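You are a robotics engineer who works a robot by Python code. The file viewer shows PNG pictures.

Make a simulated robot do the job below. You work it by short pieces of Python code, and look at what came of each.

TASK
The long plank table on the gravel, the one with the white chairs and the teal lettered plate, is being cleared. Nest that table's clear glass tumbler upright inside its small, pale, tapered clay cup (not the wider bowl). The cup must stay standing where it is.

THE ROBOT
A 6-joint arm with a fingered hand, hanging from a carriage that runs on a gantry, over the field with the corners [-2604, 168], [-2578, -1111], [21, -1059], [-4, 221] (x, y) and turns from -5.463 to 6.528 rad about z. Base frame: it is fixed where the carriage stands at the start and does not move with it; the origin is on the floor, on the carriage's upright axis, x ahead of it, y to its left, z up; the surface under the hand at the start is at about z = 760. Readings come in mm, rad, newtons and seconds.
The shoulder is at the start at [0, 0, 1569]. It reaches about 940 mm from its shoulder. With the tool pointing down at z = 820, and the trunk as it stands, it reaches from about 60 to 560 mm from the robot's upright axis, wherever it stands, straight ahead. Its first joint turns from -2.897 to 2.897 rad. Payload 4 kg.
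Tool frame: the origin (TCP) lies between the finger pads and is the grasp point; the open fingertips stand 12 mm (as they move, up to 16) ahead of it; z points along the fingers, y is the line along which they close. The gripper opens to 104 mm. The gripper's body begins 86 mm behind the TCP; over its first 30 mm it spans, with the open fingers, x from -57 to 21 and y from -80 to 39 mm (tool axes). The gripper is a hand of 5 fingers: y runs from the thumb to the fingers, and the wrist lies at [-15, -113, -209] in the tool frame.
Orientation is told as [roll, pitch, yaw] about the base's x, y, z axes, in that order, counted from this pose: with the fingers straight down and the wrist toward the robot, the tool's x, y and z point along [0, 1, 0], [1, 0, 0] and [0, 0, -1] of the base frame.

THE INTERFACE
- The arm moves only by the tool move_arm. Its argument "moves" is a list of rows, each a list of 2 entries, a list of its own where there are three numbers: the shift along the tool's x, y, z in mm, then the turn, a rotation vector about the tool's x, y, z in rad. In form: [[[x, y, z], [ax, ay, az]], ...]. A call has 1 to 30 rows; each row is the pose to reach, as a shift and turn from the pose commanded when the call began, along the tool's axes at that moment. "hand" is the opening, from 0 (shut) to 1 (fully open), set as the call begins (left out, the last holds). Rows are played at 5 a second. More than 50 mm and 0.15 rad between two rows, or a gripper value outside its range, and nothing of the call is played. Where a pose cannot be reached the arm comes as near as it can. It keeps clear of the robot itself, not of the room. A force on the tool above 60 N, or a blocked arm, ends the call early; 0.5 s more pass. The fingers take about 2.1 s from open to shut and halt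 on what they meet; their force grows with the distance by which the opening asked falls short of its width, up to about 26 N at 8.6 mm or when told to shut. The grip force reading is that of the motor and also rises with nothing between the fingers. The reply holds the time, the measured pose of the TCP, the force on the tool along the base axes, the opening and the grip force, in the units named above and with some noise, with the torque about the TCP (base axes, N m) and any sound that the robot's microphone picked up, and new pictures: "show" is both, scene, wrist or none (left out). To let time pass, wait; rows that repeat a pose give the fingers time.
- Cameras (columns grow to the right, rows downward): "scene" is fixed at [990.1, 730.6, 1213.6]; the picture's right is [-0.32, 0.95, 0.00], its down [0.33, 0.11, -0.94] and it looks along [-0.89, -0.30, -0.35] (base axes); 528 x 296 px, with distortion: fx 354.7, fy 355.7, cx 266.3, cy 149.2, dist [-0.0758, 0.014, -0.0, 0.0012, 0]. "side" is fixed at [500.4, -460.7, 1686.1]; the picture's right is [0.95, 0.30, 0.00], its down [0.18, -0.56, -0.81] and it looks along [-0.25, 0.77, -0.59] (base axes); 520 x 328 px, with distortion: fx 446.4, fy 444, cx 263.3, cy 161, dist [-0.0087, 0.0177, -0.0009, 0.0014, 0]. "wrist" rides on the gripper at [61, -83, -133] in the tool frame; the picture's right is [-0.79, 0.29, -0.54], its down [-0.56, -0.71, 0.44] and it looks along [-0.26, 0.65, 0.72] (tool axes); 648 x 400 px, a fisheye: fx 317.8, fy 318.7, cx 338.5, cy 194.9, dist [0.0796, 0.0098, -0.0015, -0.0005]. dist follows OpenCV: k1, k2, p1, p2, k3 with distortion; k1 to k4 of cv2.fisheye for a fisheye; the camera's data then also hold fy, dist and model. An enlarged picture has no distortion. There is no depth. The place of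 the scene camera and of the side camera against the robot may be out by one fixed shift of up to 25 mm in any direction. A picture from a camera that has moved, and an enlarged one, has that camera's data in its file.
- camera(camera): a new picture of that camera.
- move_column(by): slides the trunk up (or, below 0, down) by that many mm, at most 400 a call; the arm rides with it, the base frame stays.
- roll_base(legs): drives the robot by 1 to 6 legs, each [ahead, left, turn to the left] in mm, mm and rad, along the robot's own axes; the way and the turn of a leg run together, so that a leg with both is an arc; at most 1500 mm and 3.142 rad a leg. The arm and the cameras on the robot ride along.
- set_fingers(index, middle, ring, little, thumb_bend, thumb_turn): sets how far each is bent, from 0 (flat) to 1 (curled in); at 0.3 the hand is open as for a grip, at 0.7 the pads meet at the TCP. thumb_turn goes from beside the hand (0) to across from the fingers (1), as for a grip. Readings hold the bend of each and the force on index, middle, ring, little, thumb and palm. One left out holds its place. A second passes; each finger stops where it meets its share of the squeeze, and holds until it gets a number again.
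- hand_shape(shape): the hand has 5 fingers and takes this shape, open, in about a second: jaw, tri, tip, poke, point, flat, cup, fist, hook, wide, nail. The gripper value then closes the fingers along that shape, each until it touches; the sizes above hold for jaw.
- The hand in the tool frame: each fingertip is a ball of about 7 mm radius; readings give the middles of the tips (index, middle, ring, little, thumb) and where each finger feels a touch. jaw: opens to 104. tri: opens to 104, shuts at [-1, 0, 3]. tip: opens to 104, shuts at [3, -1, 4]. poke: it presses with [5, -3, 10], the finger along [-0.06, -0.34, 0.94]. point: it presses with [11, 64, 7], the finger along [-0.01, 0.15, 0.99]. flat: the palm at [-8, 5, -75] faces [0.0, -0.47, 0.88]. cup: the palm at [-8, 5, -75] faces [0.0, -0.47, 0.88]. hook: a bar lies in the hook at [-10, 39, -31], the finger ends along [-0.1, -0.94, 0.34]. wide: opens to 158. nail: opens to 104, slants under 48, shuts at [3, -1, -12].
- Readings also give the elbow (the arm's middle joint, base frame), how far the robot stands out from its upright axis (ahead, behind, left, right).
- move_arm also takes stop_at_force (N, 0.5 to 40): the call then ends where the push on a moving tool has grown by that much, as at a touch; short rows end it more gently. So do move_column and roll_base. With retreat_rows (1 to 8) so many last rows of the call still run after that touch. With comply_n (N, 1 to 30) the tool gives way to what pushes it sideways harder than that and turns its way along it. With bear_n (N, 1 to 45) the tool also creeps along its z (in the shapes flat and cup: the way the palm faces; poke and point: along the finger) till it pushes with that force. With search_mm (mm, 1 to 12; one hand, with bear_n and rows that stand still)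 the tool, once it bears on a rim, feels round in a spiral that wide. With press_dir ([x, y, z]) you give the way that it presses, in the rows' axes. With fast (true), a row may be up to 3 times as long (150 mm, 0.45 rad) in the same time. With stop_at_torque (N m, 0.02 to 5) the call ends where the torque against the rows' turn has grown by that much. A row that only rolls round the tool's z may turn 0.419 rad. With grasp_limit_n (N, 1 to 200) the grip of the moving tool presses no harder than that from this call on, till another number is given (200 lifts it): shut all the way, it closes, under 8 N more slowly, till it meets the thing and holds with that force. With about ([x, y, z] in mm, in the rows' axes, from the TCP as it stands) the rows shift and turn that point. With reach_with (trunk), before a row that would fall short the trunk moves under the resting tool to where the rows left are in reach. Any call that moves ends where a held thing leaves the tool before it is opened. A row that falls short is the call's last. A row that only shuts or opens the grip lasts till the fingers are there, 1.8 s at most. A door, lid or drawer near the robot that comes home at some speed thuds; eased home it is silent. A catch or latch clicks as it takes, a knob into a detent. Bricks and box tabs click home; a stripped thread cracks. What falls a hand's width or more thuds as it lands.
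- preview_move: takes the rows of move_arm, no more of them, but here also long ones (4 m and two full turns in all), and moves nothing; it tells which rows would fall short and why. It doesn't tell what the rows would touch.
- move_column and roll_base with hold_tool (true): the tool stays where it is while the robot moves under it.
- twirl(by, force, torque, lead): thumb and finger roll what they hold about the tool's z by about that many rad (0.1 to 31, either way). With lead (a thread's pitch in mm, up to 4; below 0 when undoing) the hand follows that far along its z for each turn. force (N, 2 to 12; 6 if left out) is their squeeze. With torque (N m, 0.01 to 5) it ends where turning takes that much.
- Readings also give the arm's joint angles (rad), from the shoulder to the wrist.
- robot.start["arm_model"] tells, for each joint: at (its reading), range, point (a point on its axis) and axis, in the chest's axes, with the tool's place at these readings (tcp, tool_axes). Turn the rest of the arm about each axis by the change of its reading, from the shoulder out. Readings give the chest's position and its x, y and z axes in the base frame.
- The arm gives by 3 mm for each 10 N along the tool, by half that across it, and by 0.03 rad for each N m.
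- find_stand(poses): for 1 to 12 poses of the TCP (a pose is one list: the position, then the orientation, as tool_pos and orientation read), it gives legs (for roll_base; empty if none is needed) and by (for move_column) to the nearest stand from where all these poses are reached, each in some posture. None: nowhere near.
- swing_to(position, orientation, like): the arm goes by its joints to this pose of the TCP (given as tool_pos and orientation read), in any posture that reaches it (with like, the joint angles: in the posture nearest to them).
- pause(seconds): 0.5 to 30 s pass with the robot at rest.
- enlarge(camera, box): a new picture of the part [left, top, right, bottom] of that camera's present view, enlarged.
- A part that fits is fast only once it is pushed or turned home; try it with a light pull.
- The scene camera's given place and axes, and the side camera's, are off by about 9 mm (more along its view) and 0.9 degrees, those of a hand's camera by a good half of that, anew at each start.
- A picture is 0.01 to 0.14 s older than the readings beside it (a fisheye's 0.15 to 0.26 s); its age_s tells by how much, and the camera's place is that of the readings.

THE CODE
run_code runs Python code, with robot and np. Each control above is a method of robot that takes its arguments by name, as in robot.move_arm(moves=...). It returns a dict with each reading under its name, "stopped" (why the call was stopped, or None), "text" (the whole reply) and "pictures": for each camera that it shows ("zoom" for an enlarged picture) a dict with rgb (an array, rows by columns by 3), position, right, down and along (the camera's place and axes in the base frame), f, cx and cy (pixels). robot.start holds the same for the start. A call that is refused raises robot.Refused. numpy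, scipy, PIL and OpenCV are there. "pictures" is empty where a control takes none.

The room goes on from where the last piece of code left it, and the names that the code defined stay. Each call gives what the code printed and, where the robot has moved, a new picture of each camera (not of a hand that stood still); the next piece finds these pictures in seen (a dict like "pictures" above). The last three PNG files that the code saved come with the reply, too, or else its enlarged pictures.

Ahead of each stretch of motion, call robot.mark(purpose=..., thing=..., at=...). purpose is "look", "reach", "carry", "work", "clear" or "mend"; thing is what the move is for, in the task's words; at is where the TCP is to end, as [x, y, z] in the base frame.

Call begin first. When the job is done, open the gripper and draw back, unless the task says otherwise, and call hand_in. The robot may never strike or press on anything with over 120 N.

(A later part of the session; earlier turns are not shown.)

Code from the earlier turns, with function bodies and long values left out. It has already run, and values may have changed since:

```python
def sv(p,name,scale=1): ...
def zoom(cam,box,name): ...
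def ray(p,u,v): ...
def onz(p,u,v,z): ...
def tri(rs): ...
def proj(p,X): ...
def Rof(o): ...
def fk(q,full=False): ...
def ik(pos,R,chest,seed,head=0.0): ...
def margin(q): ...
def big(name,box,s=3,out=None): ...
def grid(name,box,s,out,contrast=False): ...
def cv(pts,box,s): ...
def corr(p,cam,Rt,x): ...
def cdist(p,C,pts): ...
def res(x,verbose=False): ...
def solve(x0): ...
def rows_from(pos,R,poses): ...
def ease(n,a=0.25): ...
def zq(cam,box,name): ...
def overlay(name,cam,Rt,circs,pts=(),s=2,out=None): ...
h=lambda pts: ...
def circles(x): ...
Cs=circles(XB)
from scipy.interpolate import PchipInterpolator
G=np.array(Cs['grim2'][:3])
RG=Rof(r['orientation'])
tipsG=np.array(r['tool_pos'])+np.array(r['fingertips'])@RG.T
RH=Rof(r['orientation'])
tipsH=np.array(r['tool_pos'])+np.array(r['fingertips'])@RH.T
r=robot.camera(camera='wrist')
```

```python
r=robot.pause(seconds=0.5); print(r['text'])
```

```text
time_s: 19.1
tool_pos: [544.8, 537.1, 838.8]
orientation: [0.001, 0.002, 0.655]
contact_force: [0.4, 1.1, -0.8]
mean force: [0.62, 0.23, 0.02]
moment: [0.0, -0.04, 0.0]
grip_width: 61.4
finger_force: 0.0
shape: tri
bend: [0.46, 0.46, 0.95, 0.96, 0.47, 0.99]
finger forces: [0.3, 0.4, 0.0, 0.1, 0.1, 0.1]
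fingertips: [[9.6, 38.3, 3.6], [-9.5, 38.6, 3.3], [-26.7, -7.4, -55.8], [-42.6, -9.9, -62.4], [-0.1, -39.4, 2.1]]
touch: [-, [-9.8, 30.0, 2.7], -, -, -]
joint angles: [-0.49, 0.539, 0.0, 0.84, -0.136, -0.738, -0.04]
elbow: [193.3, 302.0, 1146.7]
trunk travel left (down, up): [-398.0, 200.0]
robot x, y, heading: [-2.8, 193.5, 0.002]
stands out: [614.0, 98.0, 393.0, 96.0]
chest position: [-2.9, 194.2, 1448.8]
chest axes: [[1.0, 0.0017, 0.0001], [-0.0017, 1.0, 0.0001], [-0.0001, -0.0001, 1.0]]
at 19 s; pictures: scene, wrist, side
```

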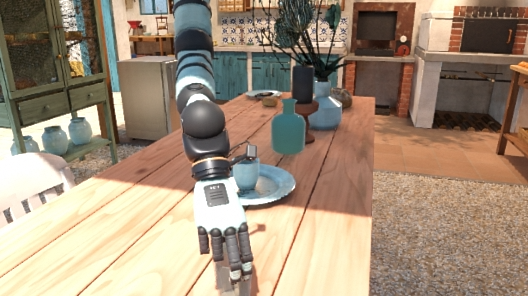

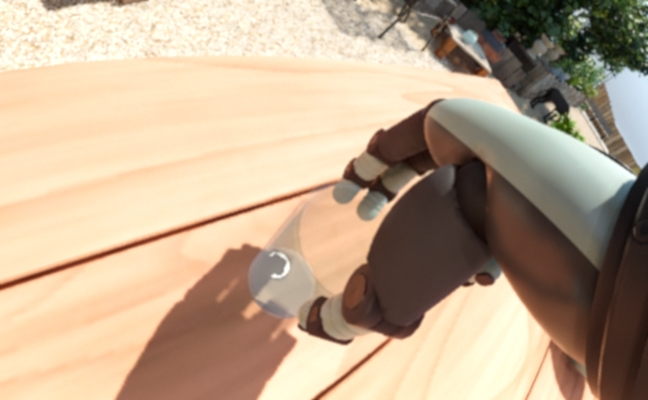

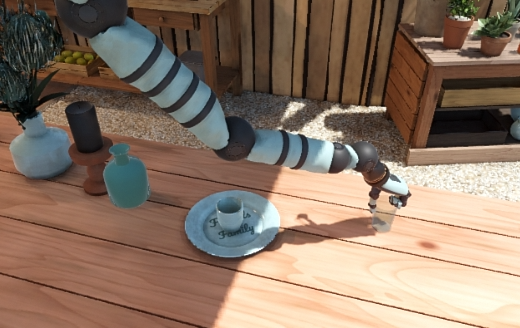

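```python
r=robot.move_arm(moves=[[[0,0,0],[0,0,0]]]*4,hand=0.545,grasp_limit_n=5); print(r['text'])
rH=r; RH=Rof(r['orientation']); tipsH=np.array(r['tool_pos'])+np.array(r['fingertips'])@RH.T
zq('side',[355,175,415,230],'sd_H'); zq('scene',[190,225,285,296],'sc_H'); zq('wrist',[240,140,440,360],'wr_H')
overlay('sd_H','side',None,[Cs['grim2'],Cs['gbase2']],tipsH)
overlay('sc_H','scene',None,[Cs['grim2'],Cs['gbase2']],tipsH)
overlay('wr_H','wrist',RH,[Cs['grim2'],Cs['gbase2']],tipsH)
```

```text
time_s: 20.3
tool_pos: [544.7, 537.0, 838.7]
orientation: [0.001, 0.002, 0.655]
contact_force: [0.8, 0.0, 0.7]
mean force: [0.21, 0.2, 0.27]
moment: [0.0, -0.01, 0.0]
grip_width: 59.3
finger_force: 5.2
shape: tri
bend: [0.47, 0.47, 1.0, 1.0, 0.48, 1.0]
finger forces: [1.9, 2.9, 0.0, 0.0, 4.3, 0.0]
fingertips: [[8.7, 37.7, 3.9], [-9.5, 36.0, 4.4], [-27.3, -7.3, -62.1], [-41.3, -9.0, -66.4], [0.1, -37.4, 3.1]]
touch: [[8.7, 30.6, 2.9], [-10.2, 30.8, 3.9], -, -, [0.0, -30.6, 2.7]]
joint angles: [-0.49, 0.539, 0.0, 0.84, -0.136, -0.738, -0.04]
elbow: [193.3, 302.0, 1146.7]
joints allow a turn about the tool's z of: [0.873, -0.349]
trunk travel left (down, up): [-398.0, 200.0]
robot x, y, heading: [-2.8, 193.5, 0.002]
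stands out: [614.0, 98.0, 392.0, 96.0]
chest position: [-2.9, 194.2, 1448.8]
chest axes: [[1.0, 0.0017, 0.0001], [-0.0017, 1.0, 0.0001], [-0.0001, -0.0001, 1.0]]
at 20 s; pictures: scene, wrist, side, sd_H.png, sc_H.png, wr_H.png
```

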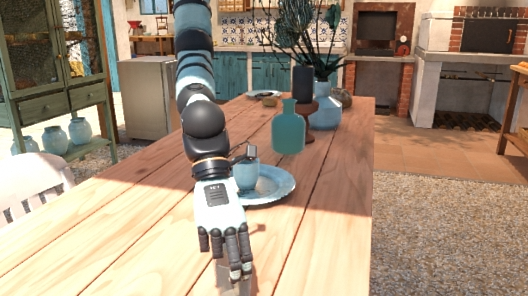

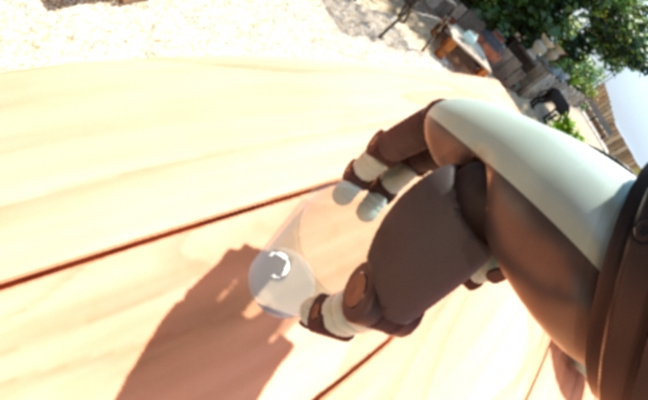

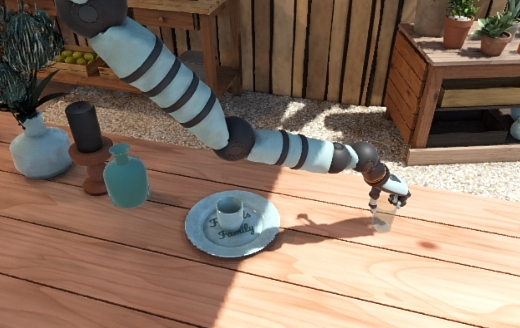

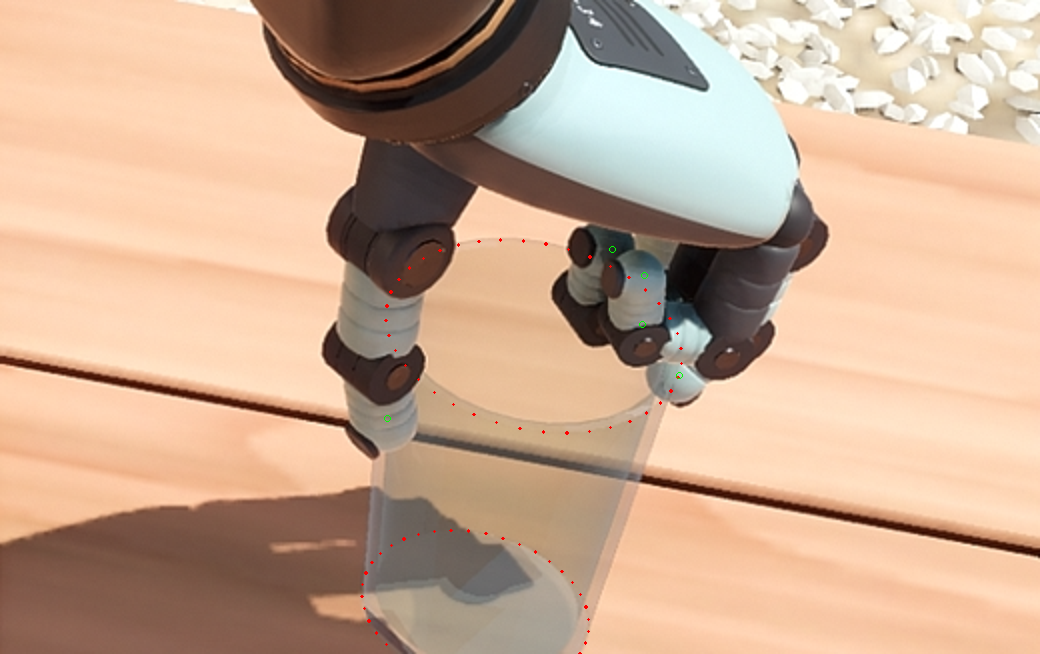

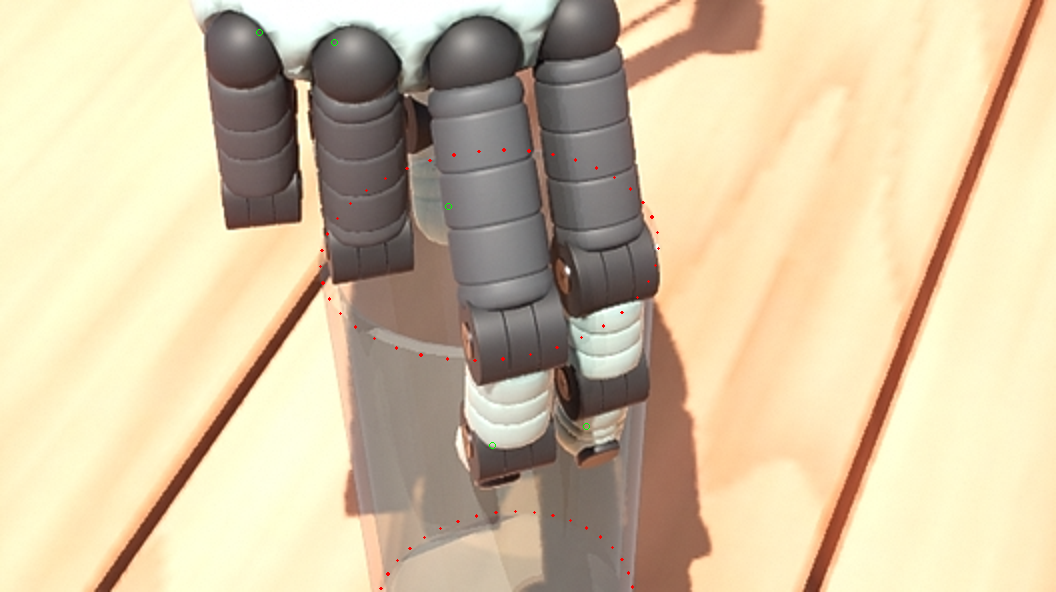

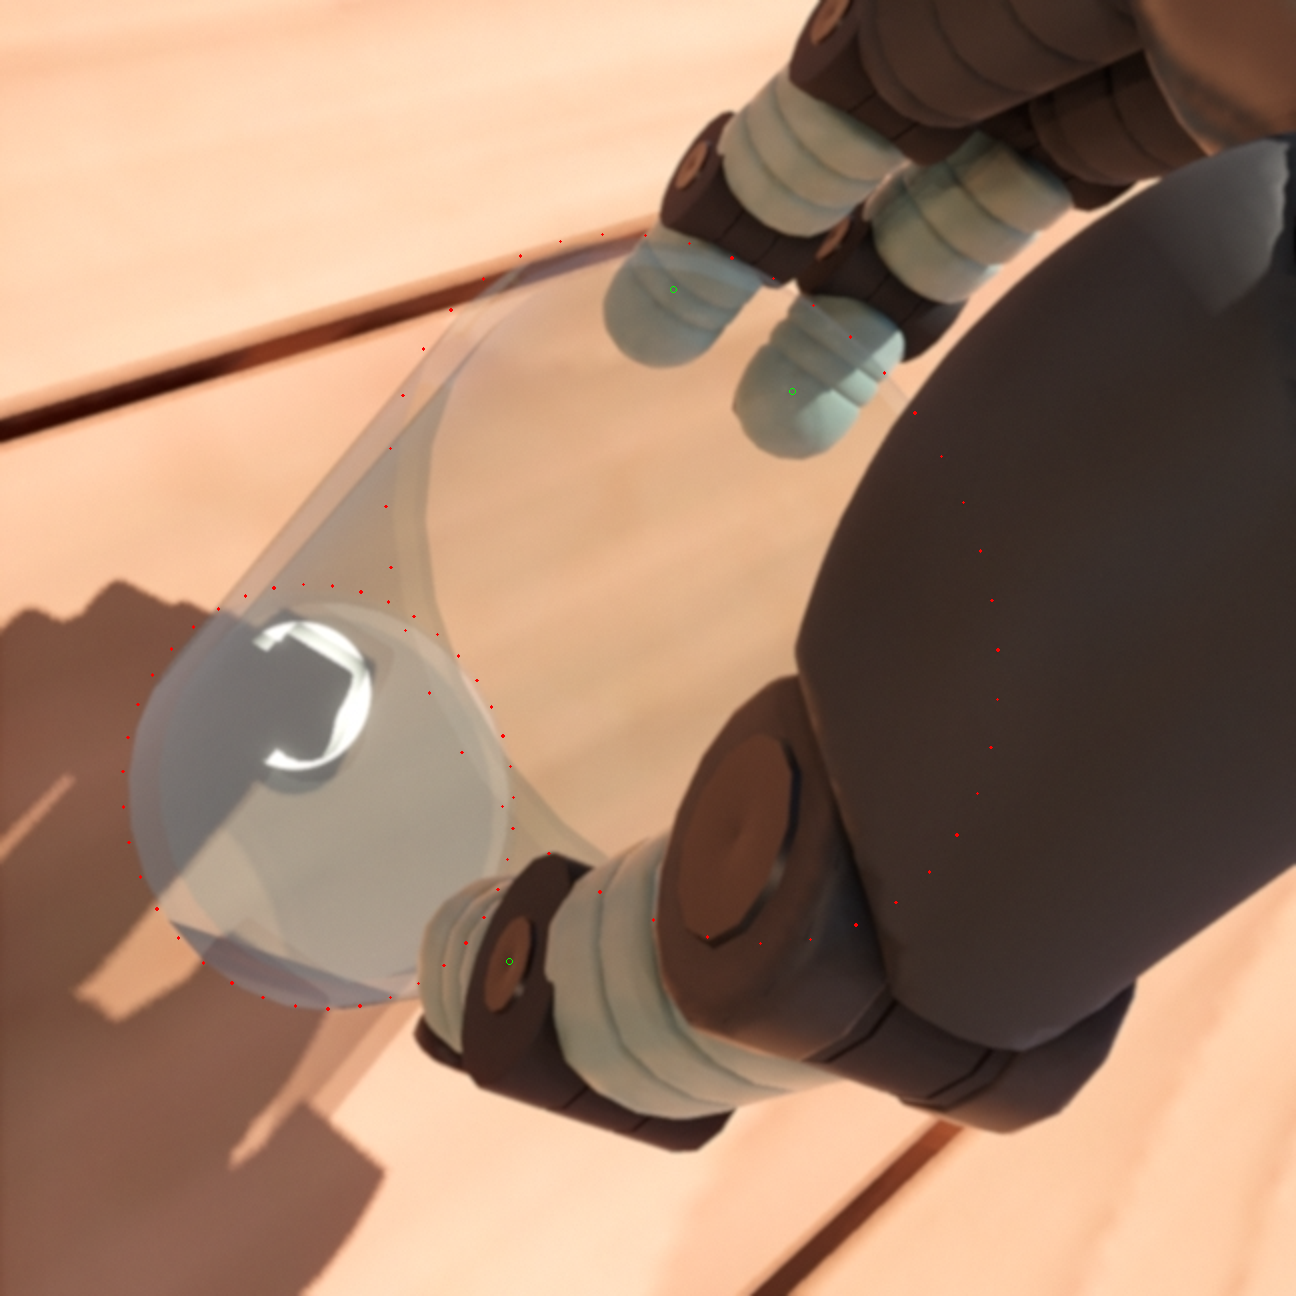

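```python
robot.mark(purpose='carry',thing='clear glass tumbler',at=[132,403,862])
r=robot.move_arm(moves=[[[0,0,-z],[0,0,0]] for z in (3,9,17,22,24,24,24)]); print(r['text'])
rI=r; RI=Rof(r['orientation']); tipsI=np.array(r['tool_pos'])+np.array(r['fingertips'])@RI.T
dl=np.array(rI['tool_pos'])-rH['tool_pos']
def sh(C,d): return (C[0]+d[0],C[1]+d[1],C[2]+d[2],C[3])
zq('side',[355,175,415,230],'sd_I'); zq('scene',[190,225,285,296],'sc_I'); zq('wrist',[240,140,440,360],'wr_I')
cc=[sh(Cs['grim2'],dl),sh(Cs['gbase2'],dl)]
overlay('sd_I','side',None,cc,tipsI)
overlay('sc_I','scene',None,cc,tipsI)
overlay('wr_I','wrist',RI,cc,tipsI)
```

```text
time_s: 21.8
tool_pos: [542.3, 536.1, 862.1]
orientation: [0.001, 0.002, 0.655]
contact_force: [0.4, -0.2, -1.3]
mean force: [-0.05, -0.11, -1.75]
moment: [0.01, -0.02, -0.02]
grip_width: 59.0
finger_force: 4.8
shape: tri
bend: [0.47, 0.47, 1.0, 1.0, 0.47, 1.0]
finger forces: [1.9, 2.6, 0.0, 0.1, 4.5, 0.0]
fingertips: [[8.7, 37.7, 3.9], [-9.5, 36.0, 4.4], [-27.8, -5.4, -63.7], [-43.2, -7.8, -69.2], [0.1, -37.4, 3.1]]
touch: [[8.6, 30.4, 3.6], [-9.7, 31.2, 3.2], -, -, [-0.7, -31.2, 3.2]]
joint angles: [-0.487, 0.513, 0.0, 0.962, -0.152, -0.833, -0.021]
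elbow: [189.0, 292.1, 1139.7]
joints allow a turn about the tool's z of: [0.873, -0.524]
trunk travel left (down, up): [-398.0, 200.0]
robot x, y, heading: [-2.8, 193.5, 0.002]
stands out: [613.0, 97.0, 392.0, 96.0]
chest position: [-3.0, 194.2, 1448.8]
chest axes: [[1.0, 0.0017, -0.0001], [-0.0017, 1.0, 0.0], [0.0001, 0.0, 1.0]]
at 22 s; pictures: scene, wrist, side, sd_I.png, sc_I.png, wr_I.png
```

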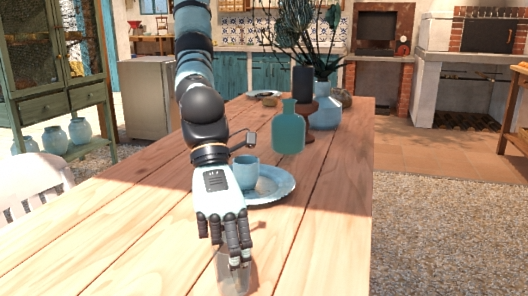

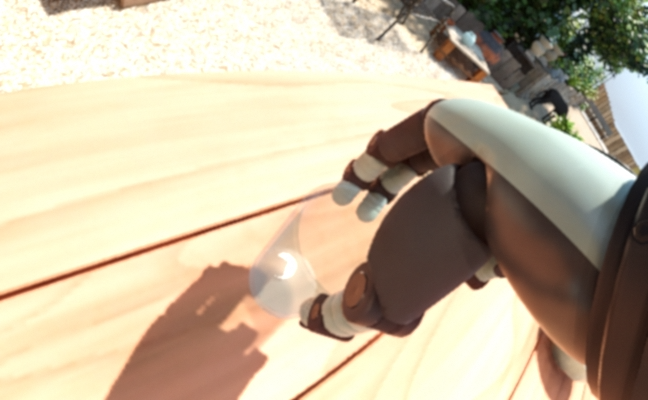

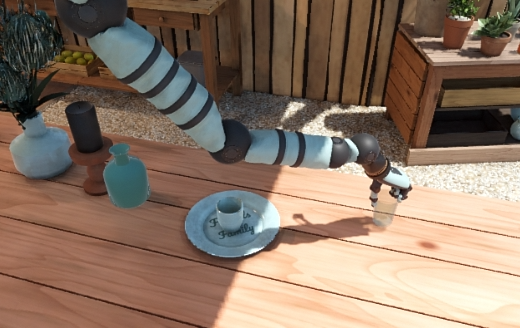

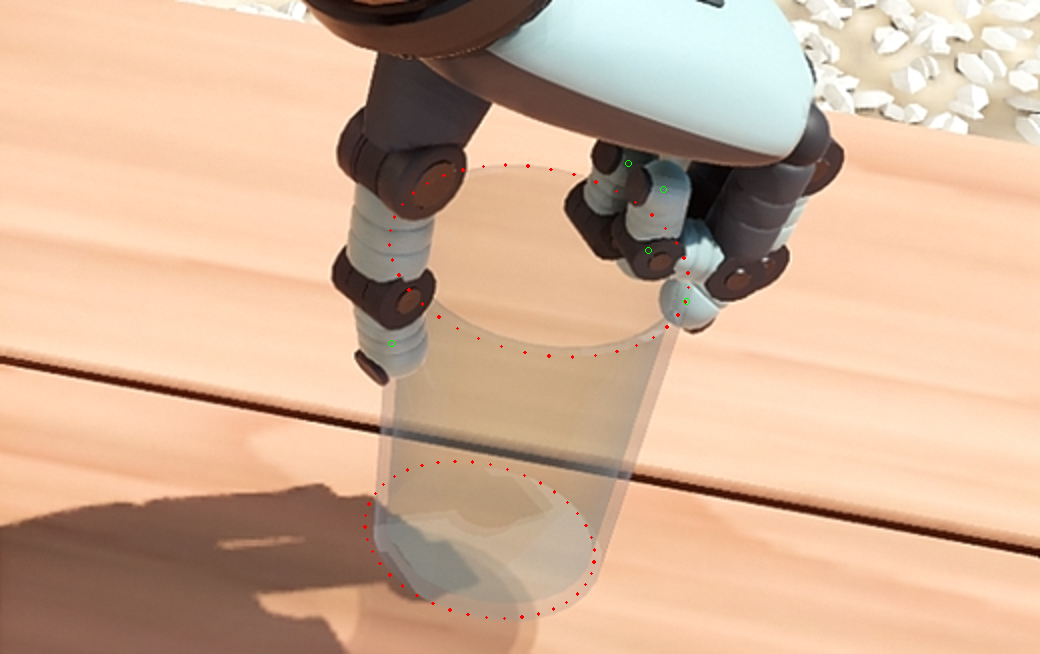

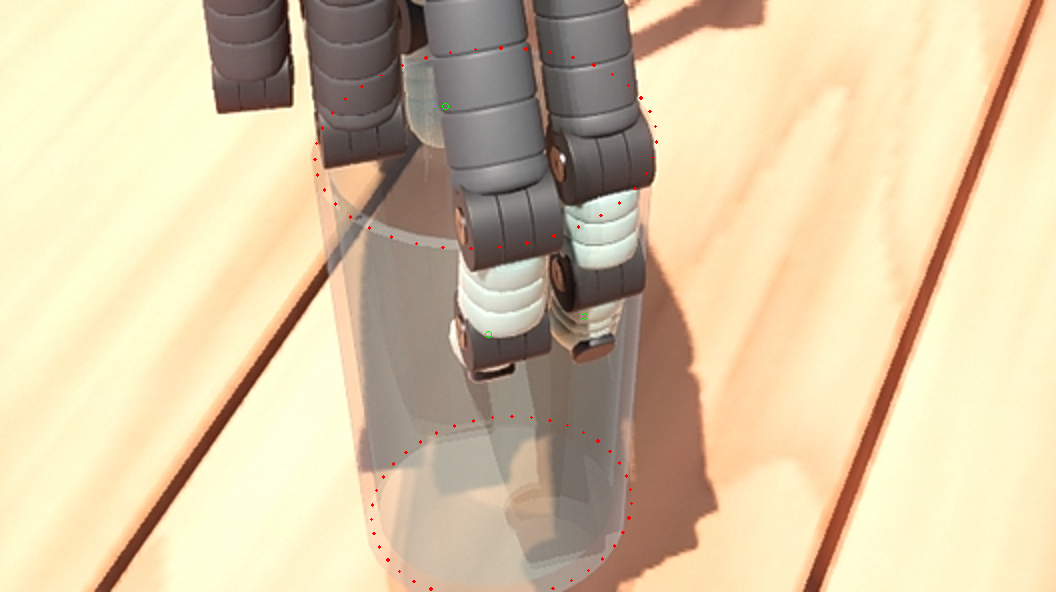

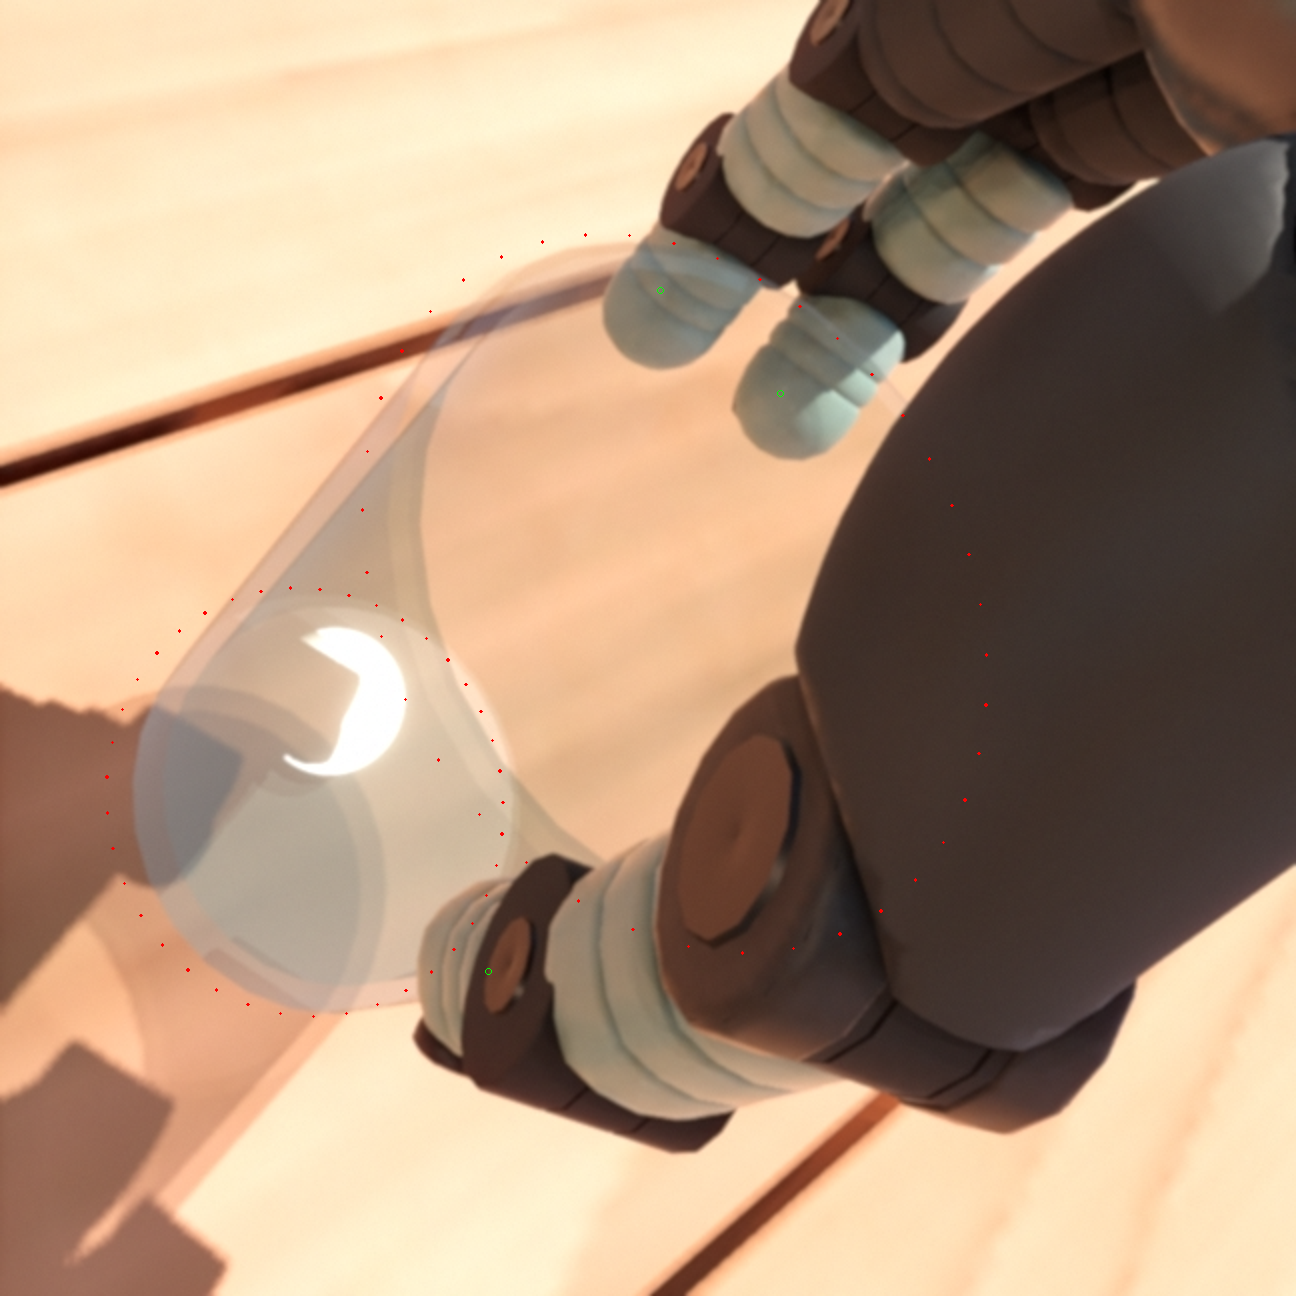

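```python
C=np.array(Cs['crim'][:3])
Pn=np.array([543.6,536.8,862.0]); Ph=np.array([C[0],C[1],938.0])
chest=rI['chest position']
n=20; ss=ease(n,0.3); q=np.array(rI['joint angles']); poses=[]; prev=Pn
tt=np.arange(1,n+1)/n
zf=PchipInterpolator([0,0.08,0.3,0.55,0.8,1.0],[862,873,920,950,951,938])
az=lambda P:np.arctan2(P[1]-chest[1],P[0]-chest[0])
for s,t in zip(ss,tt):
    P=Pn+(Ph-Pn)*s; P[2]=zf(t)
    yaw=0.655+(0.90-0.655)*s**3.2
    poses.append((P,Rof([0,0,yaw])))
    q,e=ik(P,poses[-1][1],chest,q); print(P,round(yaw,2),q,round(e,1),round(np.linalg.norm(P-prev),1)); prev=P
rw=rows_from(Pn,RI,poses)
print(robot.preview_move(moves=rw)['text'])
```

```text
[538.13 535.02 868.45] 0.66 [-0.49  0.48  0.    1.03 -0.15 -0.87 -0.01] 0.0 8.6
[528.2  531.78 876.51] 0.66 [-0.49  0.44  0.    1.12 -0.16 -0.92 -0.  ] 0.0 13.2
[513.8  527.09 887.17] 0.66 [-0.5   0.39  0.    1.23 -0.17 -0.98  0.02] 0.0 18.5
[494.93 520.95 899.11] 0.66 [-0.5   0.33  0.    1.36 -0.18 -1.05  0.04] 0.0 23.2
[471.6  513.35 910.63] 0.66 [-0.51  0.27  0.    1.49 -0.2  -1.11  0.06] 0.0 27.1
[444.98 504.68 920.  ] 0.66 [-0.52  0.2   0.    1.62 -0.21 -1.17  0.08] 0.0 29.5
[418.19 495.96 928.01] 0.66 [-0.53  0.13  0.    1.73 -0.22 -1.21  0.1 ] 0.0 29.3
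[391.4  487.23 935.94] 0.67 [-0.54  0.06  0.    1.84 -0.23 -1.25  0.13] 0.0 29.3
[364.61 478.51 942.87] 0.67 [-0.56 -0.    0.    1.93 -0.25 -1.28  0.14] 0.0 29.0
[337.82 469.78 947.87] 0.68 [-0.57 -0.07  0.    2.02 -0.25 -1.3   0.15] 0.0 28.6
[311.03 461.05 950.  ] 0.69 [-0.6  -0.14  0.    2.1  -0.22 -1.31  0.14] 0.0 28.3
[284.24 452.33 950.35] 0.71 [-0.64 -0.21  0.    2.16 -0.17 -1.31  0.11] 0.0 28.2
[257.45 443.6  950.63] 0.73 [-0.68 -0.28  0.    2.22 -0.1  -1.3   0.06] 0.0 28.2
[230.66 434.88 950.83] 0.76 [-0.75 -0.36  0.    2.28 -0.02 -1.28  0.01] 0.0 28.2
[204.05 426.21 950.96] 0.79 [-0.83 -0.43  0.    2.33  0.08 -1.25 -0.04] 0.0 28.0
[180.76 418.63 951.  ] 0.82 [-0.93 -0.49  0.    2.36  0.19 -1.23 -0.1 ] 0.0 24.5
[161.94 412.5  949.87] 0.85 [-1.03 -0.54  0.    2.39  0.3  -1.2  -0.14] 0.0 19.8
[147.59 407.82 946.89] 0.87 [-1.12 -0.58  0.    2.4   0.38 -1.16 -0.16] 0.0 15.4
[137.7  404.6  942.72] 0.89 [-1.18 -0.6   0.    2.4   0.42 -1.13 -0.15] 0.0 11.2
[132.27 402.84 938.  ] 0.9 [-1.2  -0.62  0.    2.39  0.42 -1.11 -0.13] 0.0 7.4
every row is in reach
fingertips at the last pose, as now bent (base frame): [[148.0, 436.0, 933.0], [163.0, 425.0, 933.0], [150.0, 381.0, 1001.0], [161.0, 369.0, 1006.0], [109.0, 373.0, 934.0]]
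at 22 s; pictures: scene, wrist, side
```

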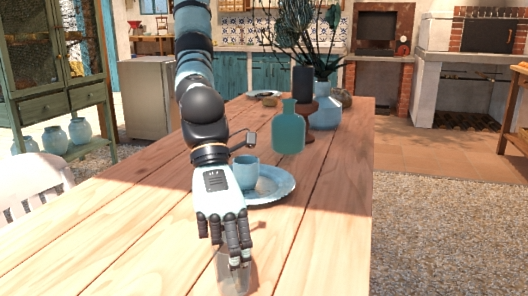

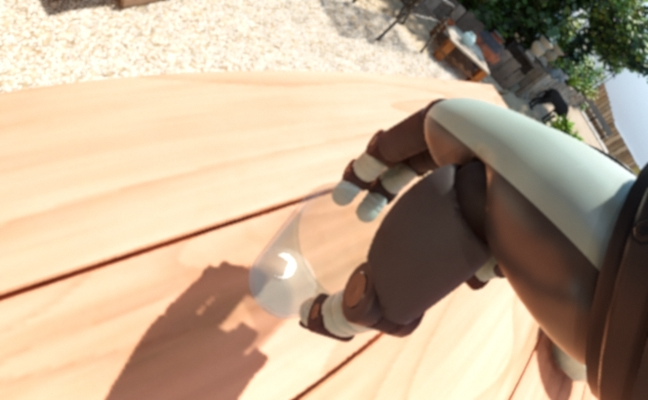

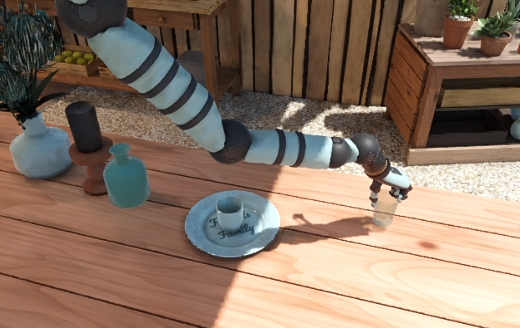

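```python
poses=[(P,Rof([0,0,0.655+(0.93-0.655)*s**3.4])) for (P,_),s in zip(poses,ss)]
rw=rows_from(Pn,RI,poses); rw+= [rw[-1]]*2
r=robot.move_arm(moves=rw); print(r['text'])
rJ=r; RJ=Rof(r['orientation']); tipsJ=np.array(r['tool_pos'])+np.array(r['fingertips'])@RJ.T
T=np.array(r['tool_pos'])
cc=[(T[0],T[1],T[2]+11.7,33.75),(T[0],T[1],T[2]-77.2,27.06),Cs['crim']]
zq('side',[195,165,265,235],'sd_J'); zq('scene',[215,110,280,185],'sc_J'); zq('wrist',[200,170,400,370],'wr_J')
overlay('sd_J','side',None,cc,tipsJ,s=3,out='a.png')
overlay('sc_J','scene',None,cc,tipsJ,s=3,out='b.png')
overlay('wr_J','wrist',RJ,cc,tipsJ,out='c.png')
```

```text
time_s: 26.3
tool_pos: [133.9, 400.6, 935.8]
orientation: [-0.003, -0.004, 0.934]
contact_force: [0.0, 0.7, -1.9]
mean force: [-0.36, 0.15, -1.25]
moment: [0.0, -0.01, 0.02]
grip_width: 59.1
finger_force: 5.2
shape: tri
bend: [0.47, 0.47, 1.0, 1.0, 0.47, 1.0]
finger forces: [2.5, 2.1, 0.0, 0.1, 4.6, 0.0]
fingertips: [[8.7, 37.7, 3.9], [-9.5, 36.0, 4.4], [-27.8, -5.4, -63.7], [-43.2, -7.8, -69.2], [0.1, -37.4, 3.1]]
touch: [[9.1, 32.5, 4.6], [-9.4, 31.2, 3.9], -, -, [0.1, -31.2, 3.3]]
joint angles: [-0.908, -0.632, 0.0, 2.391, -0.03, -1.11, 0.007]
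elbow: [-119.6, 44.1, 1120.4]
joints allow a turn about the tool's z of: [0.0, 0.0]
trunk travel left (down, up): [-398.0, 200.0]
robot x, y, heading: [-2.8, 193.5, 0.002]
stands out: [263.0, 194.0, 263.0, 230.0]
chest position: [-3.4, 193.1, 1447.1]
chest axes: [[1.0, 0.0017, 0.0001], [-0.0017, 1.0, 0.0], [-0.0001, 0.0, 1.0]]
at 26 s; pictures: scene, wrist, side, a.png, b.png, c.png
```

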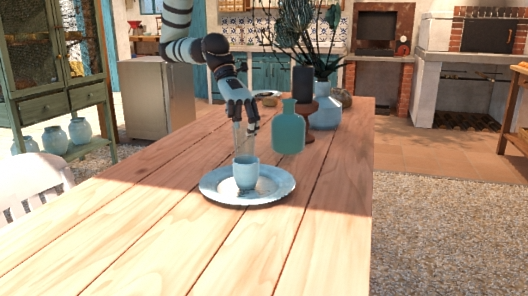

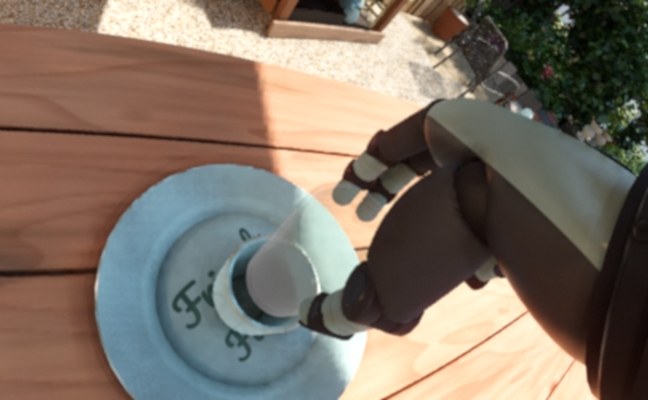

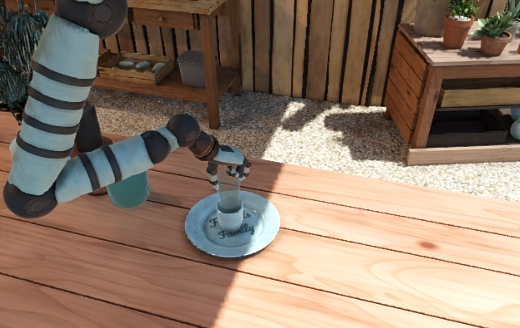

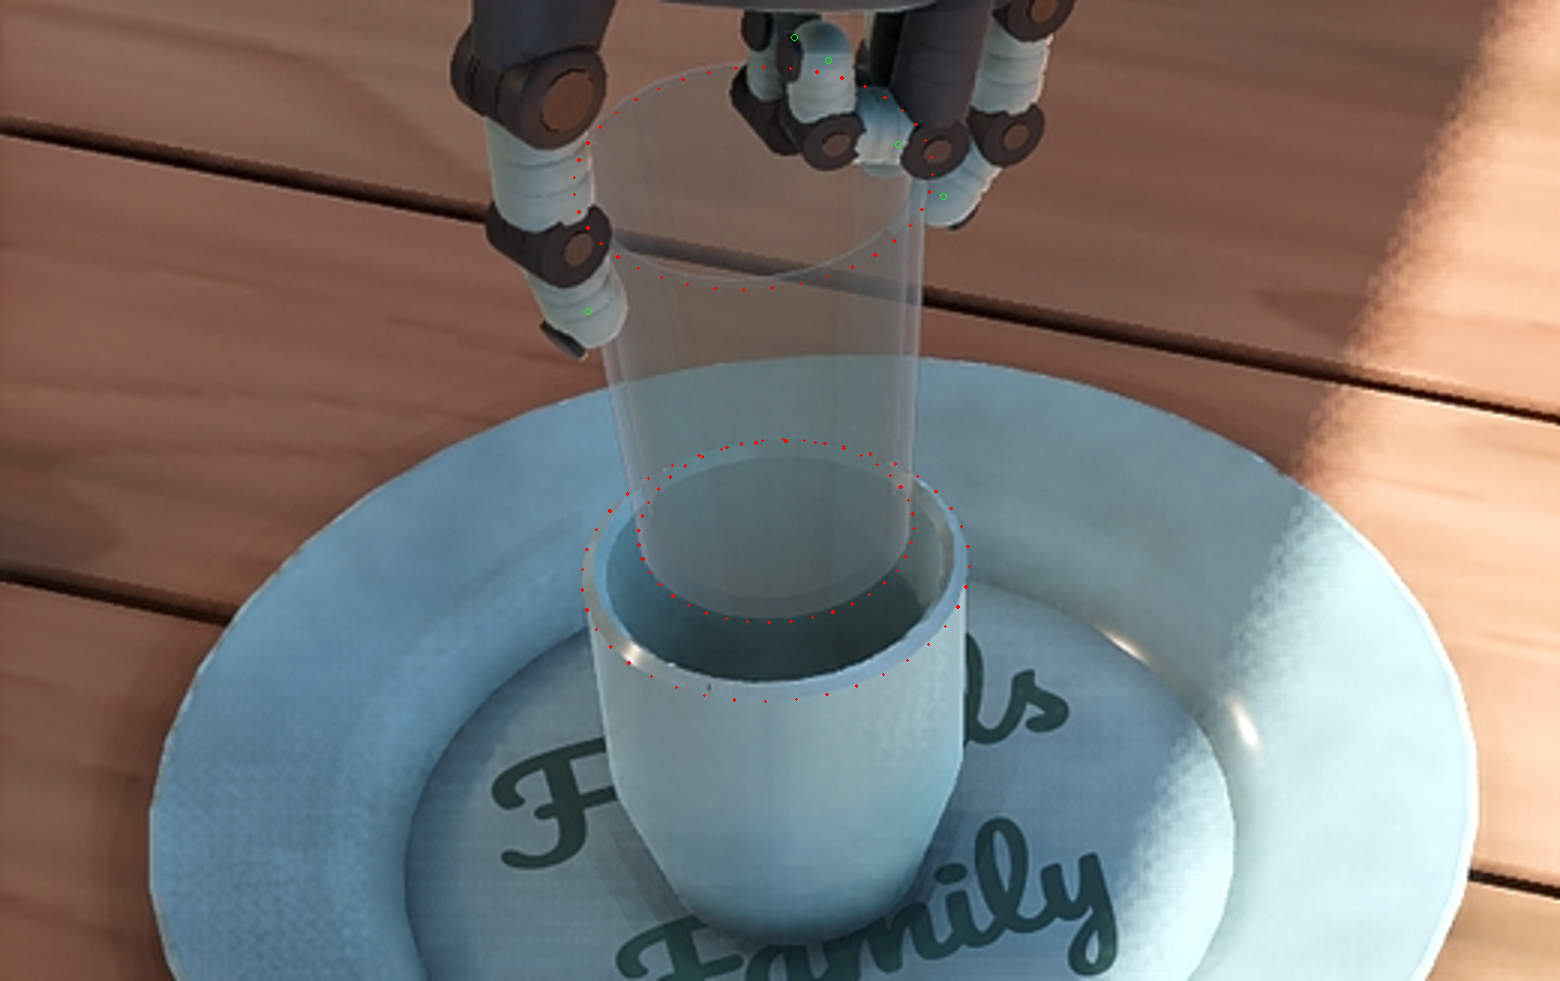

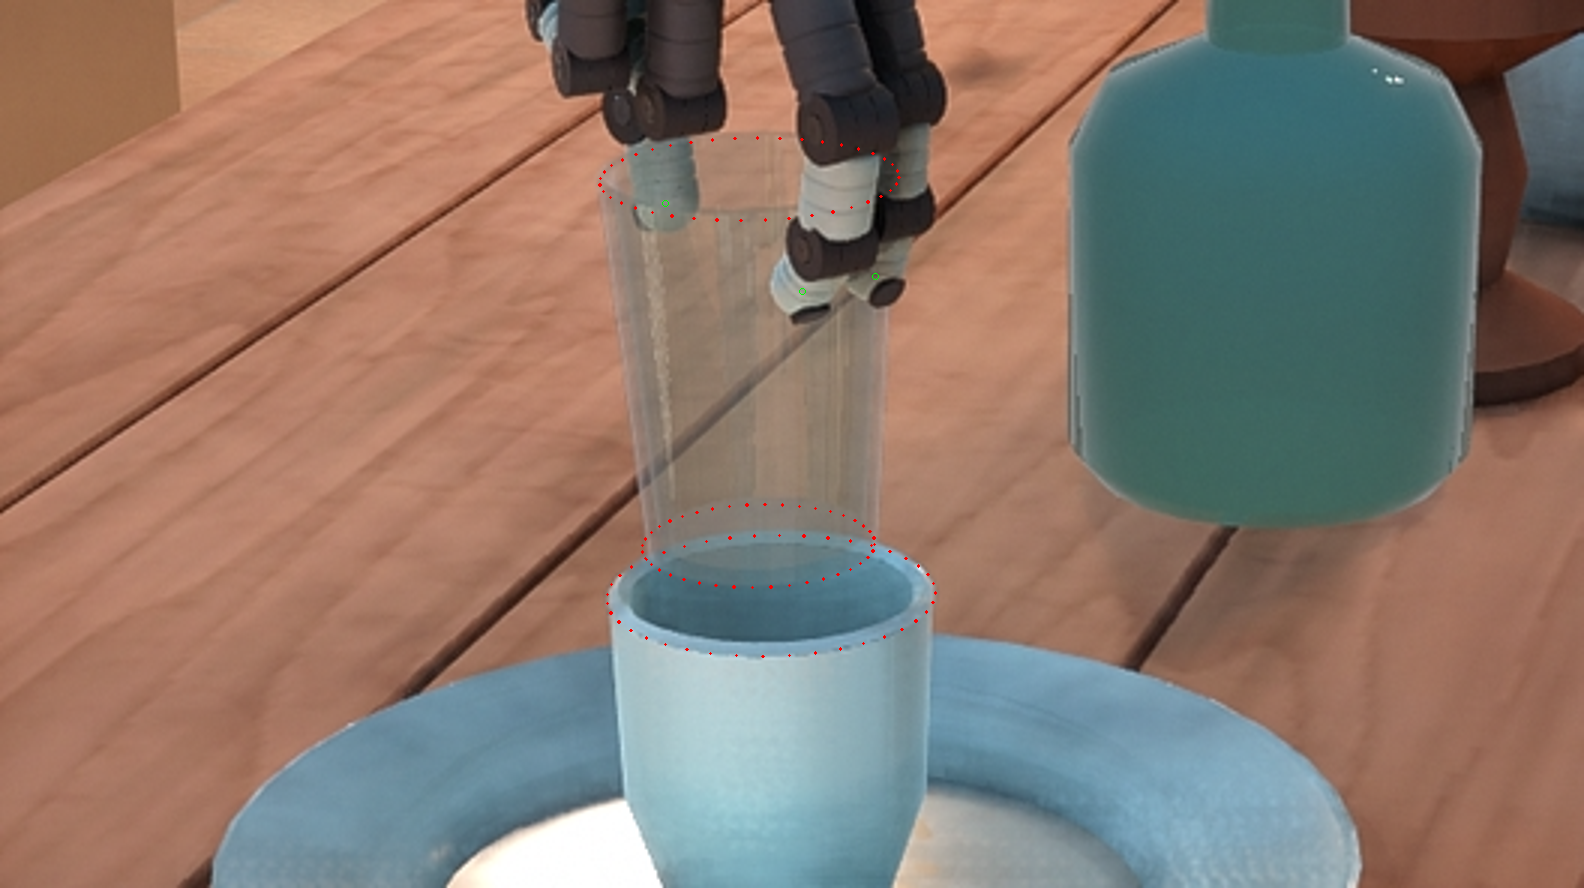

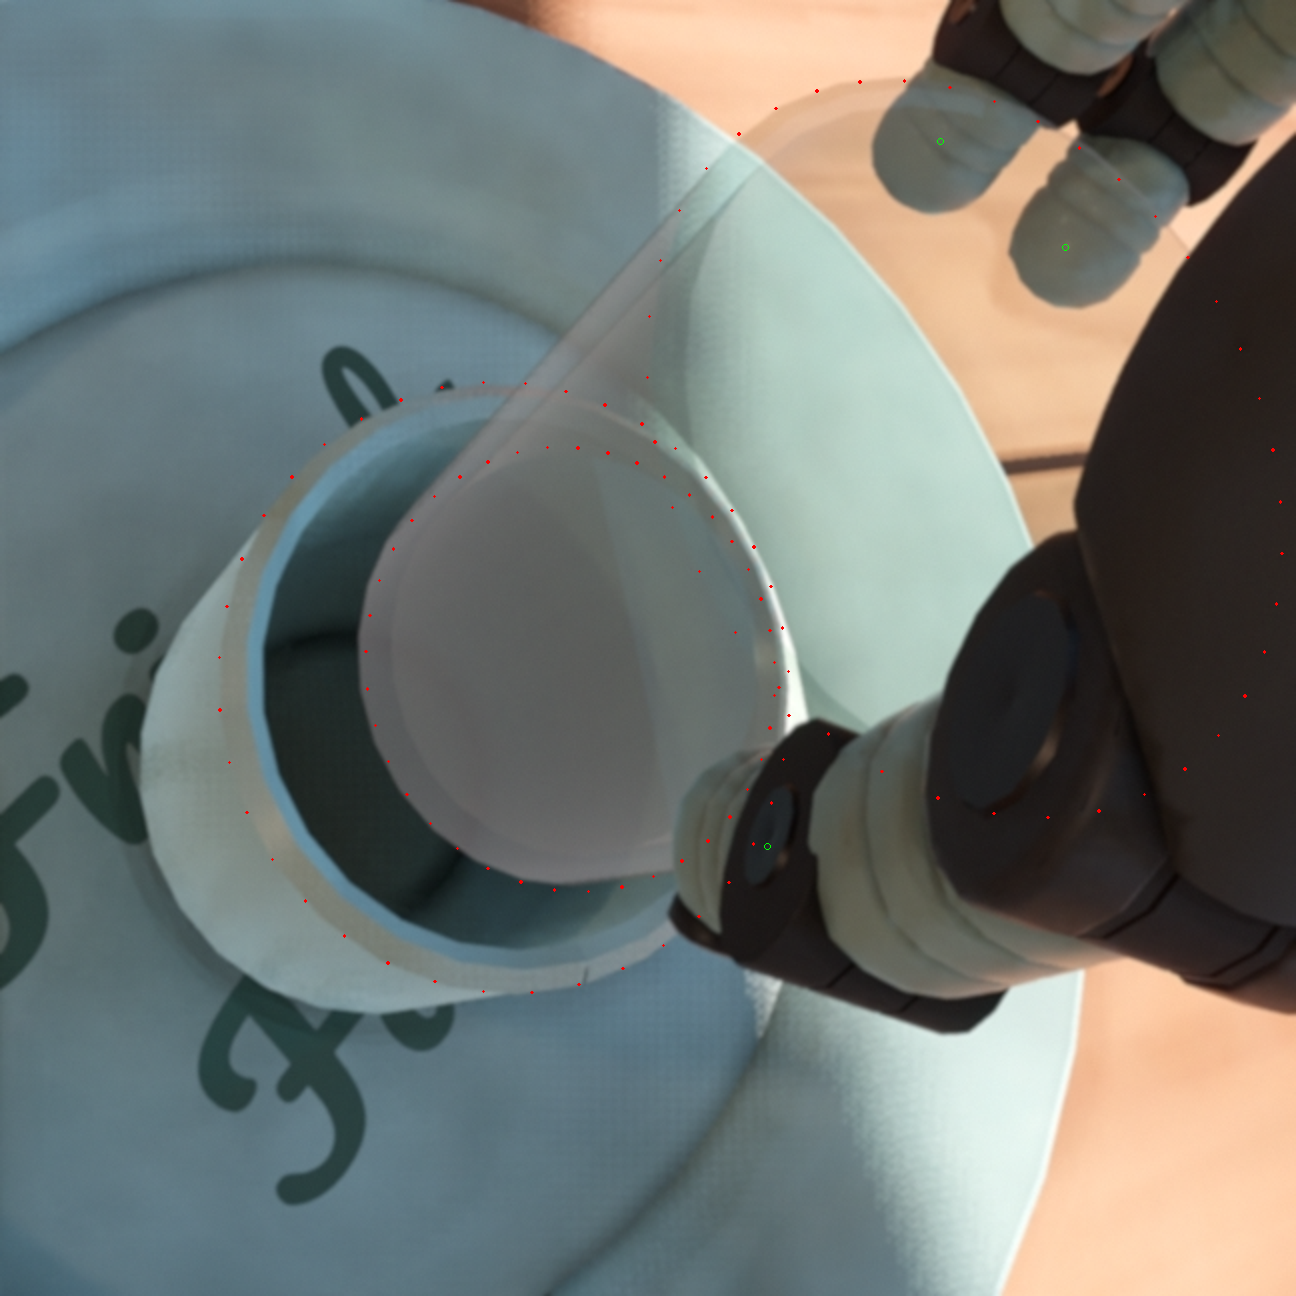

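```python
d=np.array([-1.0,1.5,0])
Rv=Rof([0,0,0.93])
rw=[]
for i in range(1,13):
    v=d*min(1,i/2)+np.array([0,0,-4.75*i])
    rw.append([list(map(float,RJ.T@v)),[0,0,0]])
r=robot.move_arm(moves=rw,stop_at_force=3); print(r['text'])
rK=r; RK=Rof(r['orientation']); tipsK=np.array(r['tool_pos'])+np.array(r['fingertips'])@RK.T
T=np.array(r['tool_pos'])
cc=[(T[0],T[1],T[2]+12.7,33.75),Cs['crim']]
zq('side',[200,178,260,233],'sd_K'); zq('scene',[215,128,280,178],'sc_K'); zq('wrist',[220,160,420,360],'wr_K')
overlay('sd_K','side',None,cc,tipsK,s=3,out='a.png')
overlay('sc_K','scene',None,cc,tipsK,s=3,out='b.png')
overlay('wr_K','wrist',RK,cc,tipsK,out='c.png')
```

```text
time_s: 29.1
tool_pos: [131.4, 403.3, 878.6]
orientation: [-0.002, -0.003, 0.931]
contact_force: [0.6, 0.2, -1.2]
moment: [0.01, 0.04, 0.01]
grip_width: 58.6
finger_force: 5.0
shape: tri
bend: [0.47, 0.47, 1.0, 1.0, 0.48, 1.0]
finger forces: [2.0, 2.5, 0.1, 0.1, 4.5, 0.0]
fingertips: [[8.7, 37.7, 3.9], [-9.5, 36.0, 4.4], [-27.8, -5.4, -63.7], [-43.2, -7.8, -69.2], [0.1, -37.4, 3.1]]
touch: [[8.8, 30.7, 3.7], [-9.8, 30.9, 3.9], -, -, [-0.3, -31.2, 2.2]]
joint angles: [-0.977, -0.625, 0.0, 2.211, 0.049, -0.937, -0.003]
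elbow: [-111.6, 37.5, 1118.4]
joints allow a turn about the tool's z of: [0.0, 0.0]
trunk travel left (down, up): [-398.0, 200.0]
robot x, y, heading: [-2.8, 193.5, 0.002]
stands out: [263.0, 180.0, 266.0, 236.0]
chest position: [-3.4, 193.1, 1447.1]
chest axes: [[1.0, 0.0017, 0.0], [-0.0017, 1.0, 0.0], [0.0, 0.0, 1.0]]
at 29 s; pictures: scene, wrist, side, a.png, b.png, c.png
```

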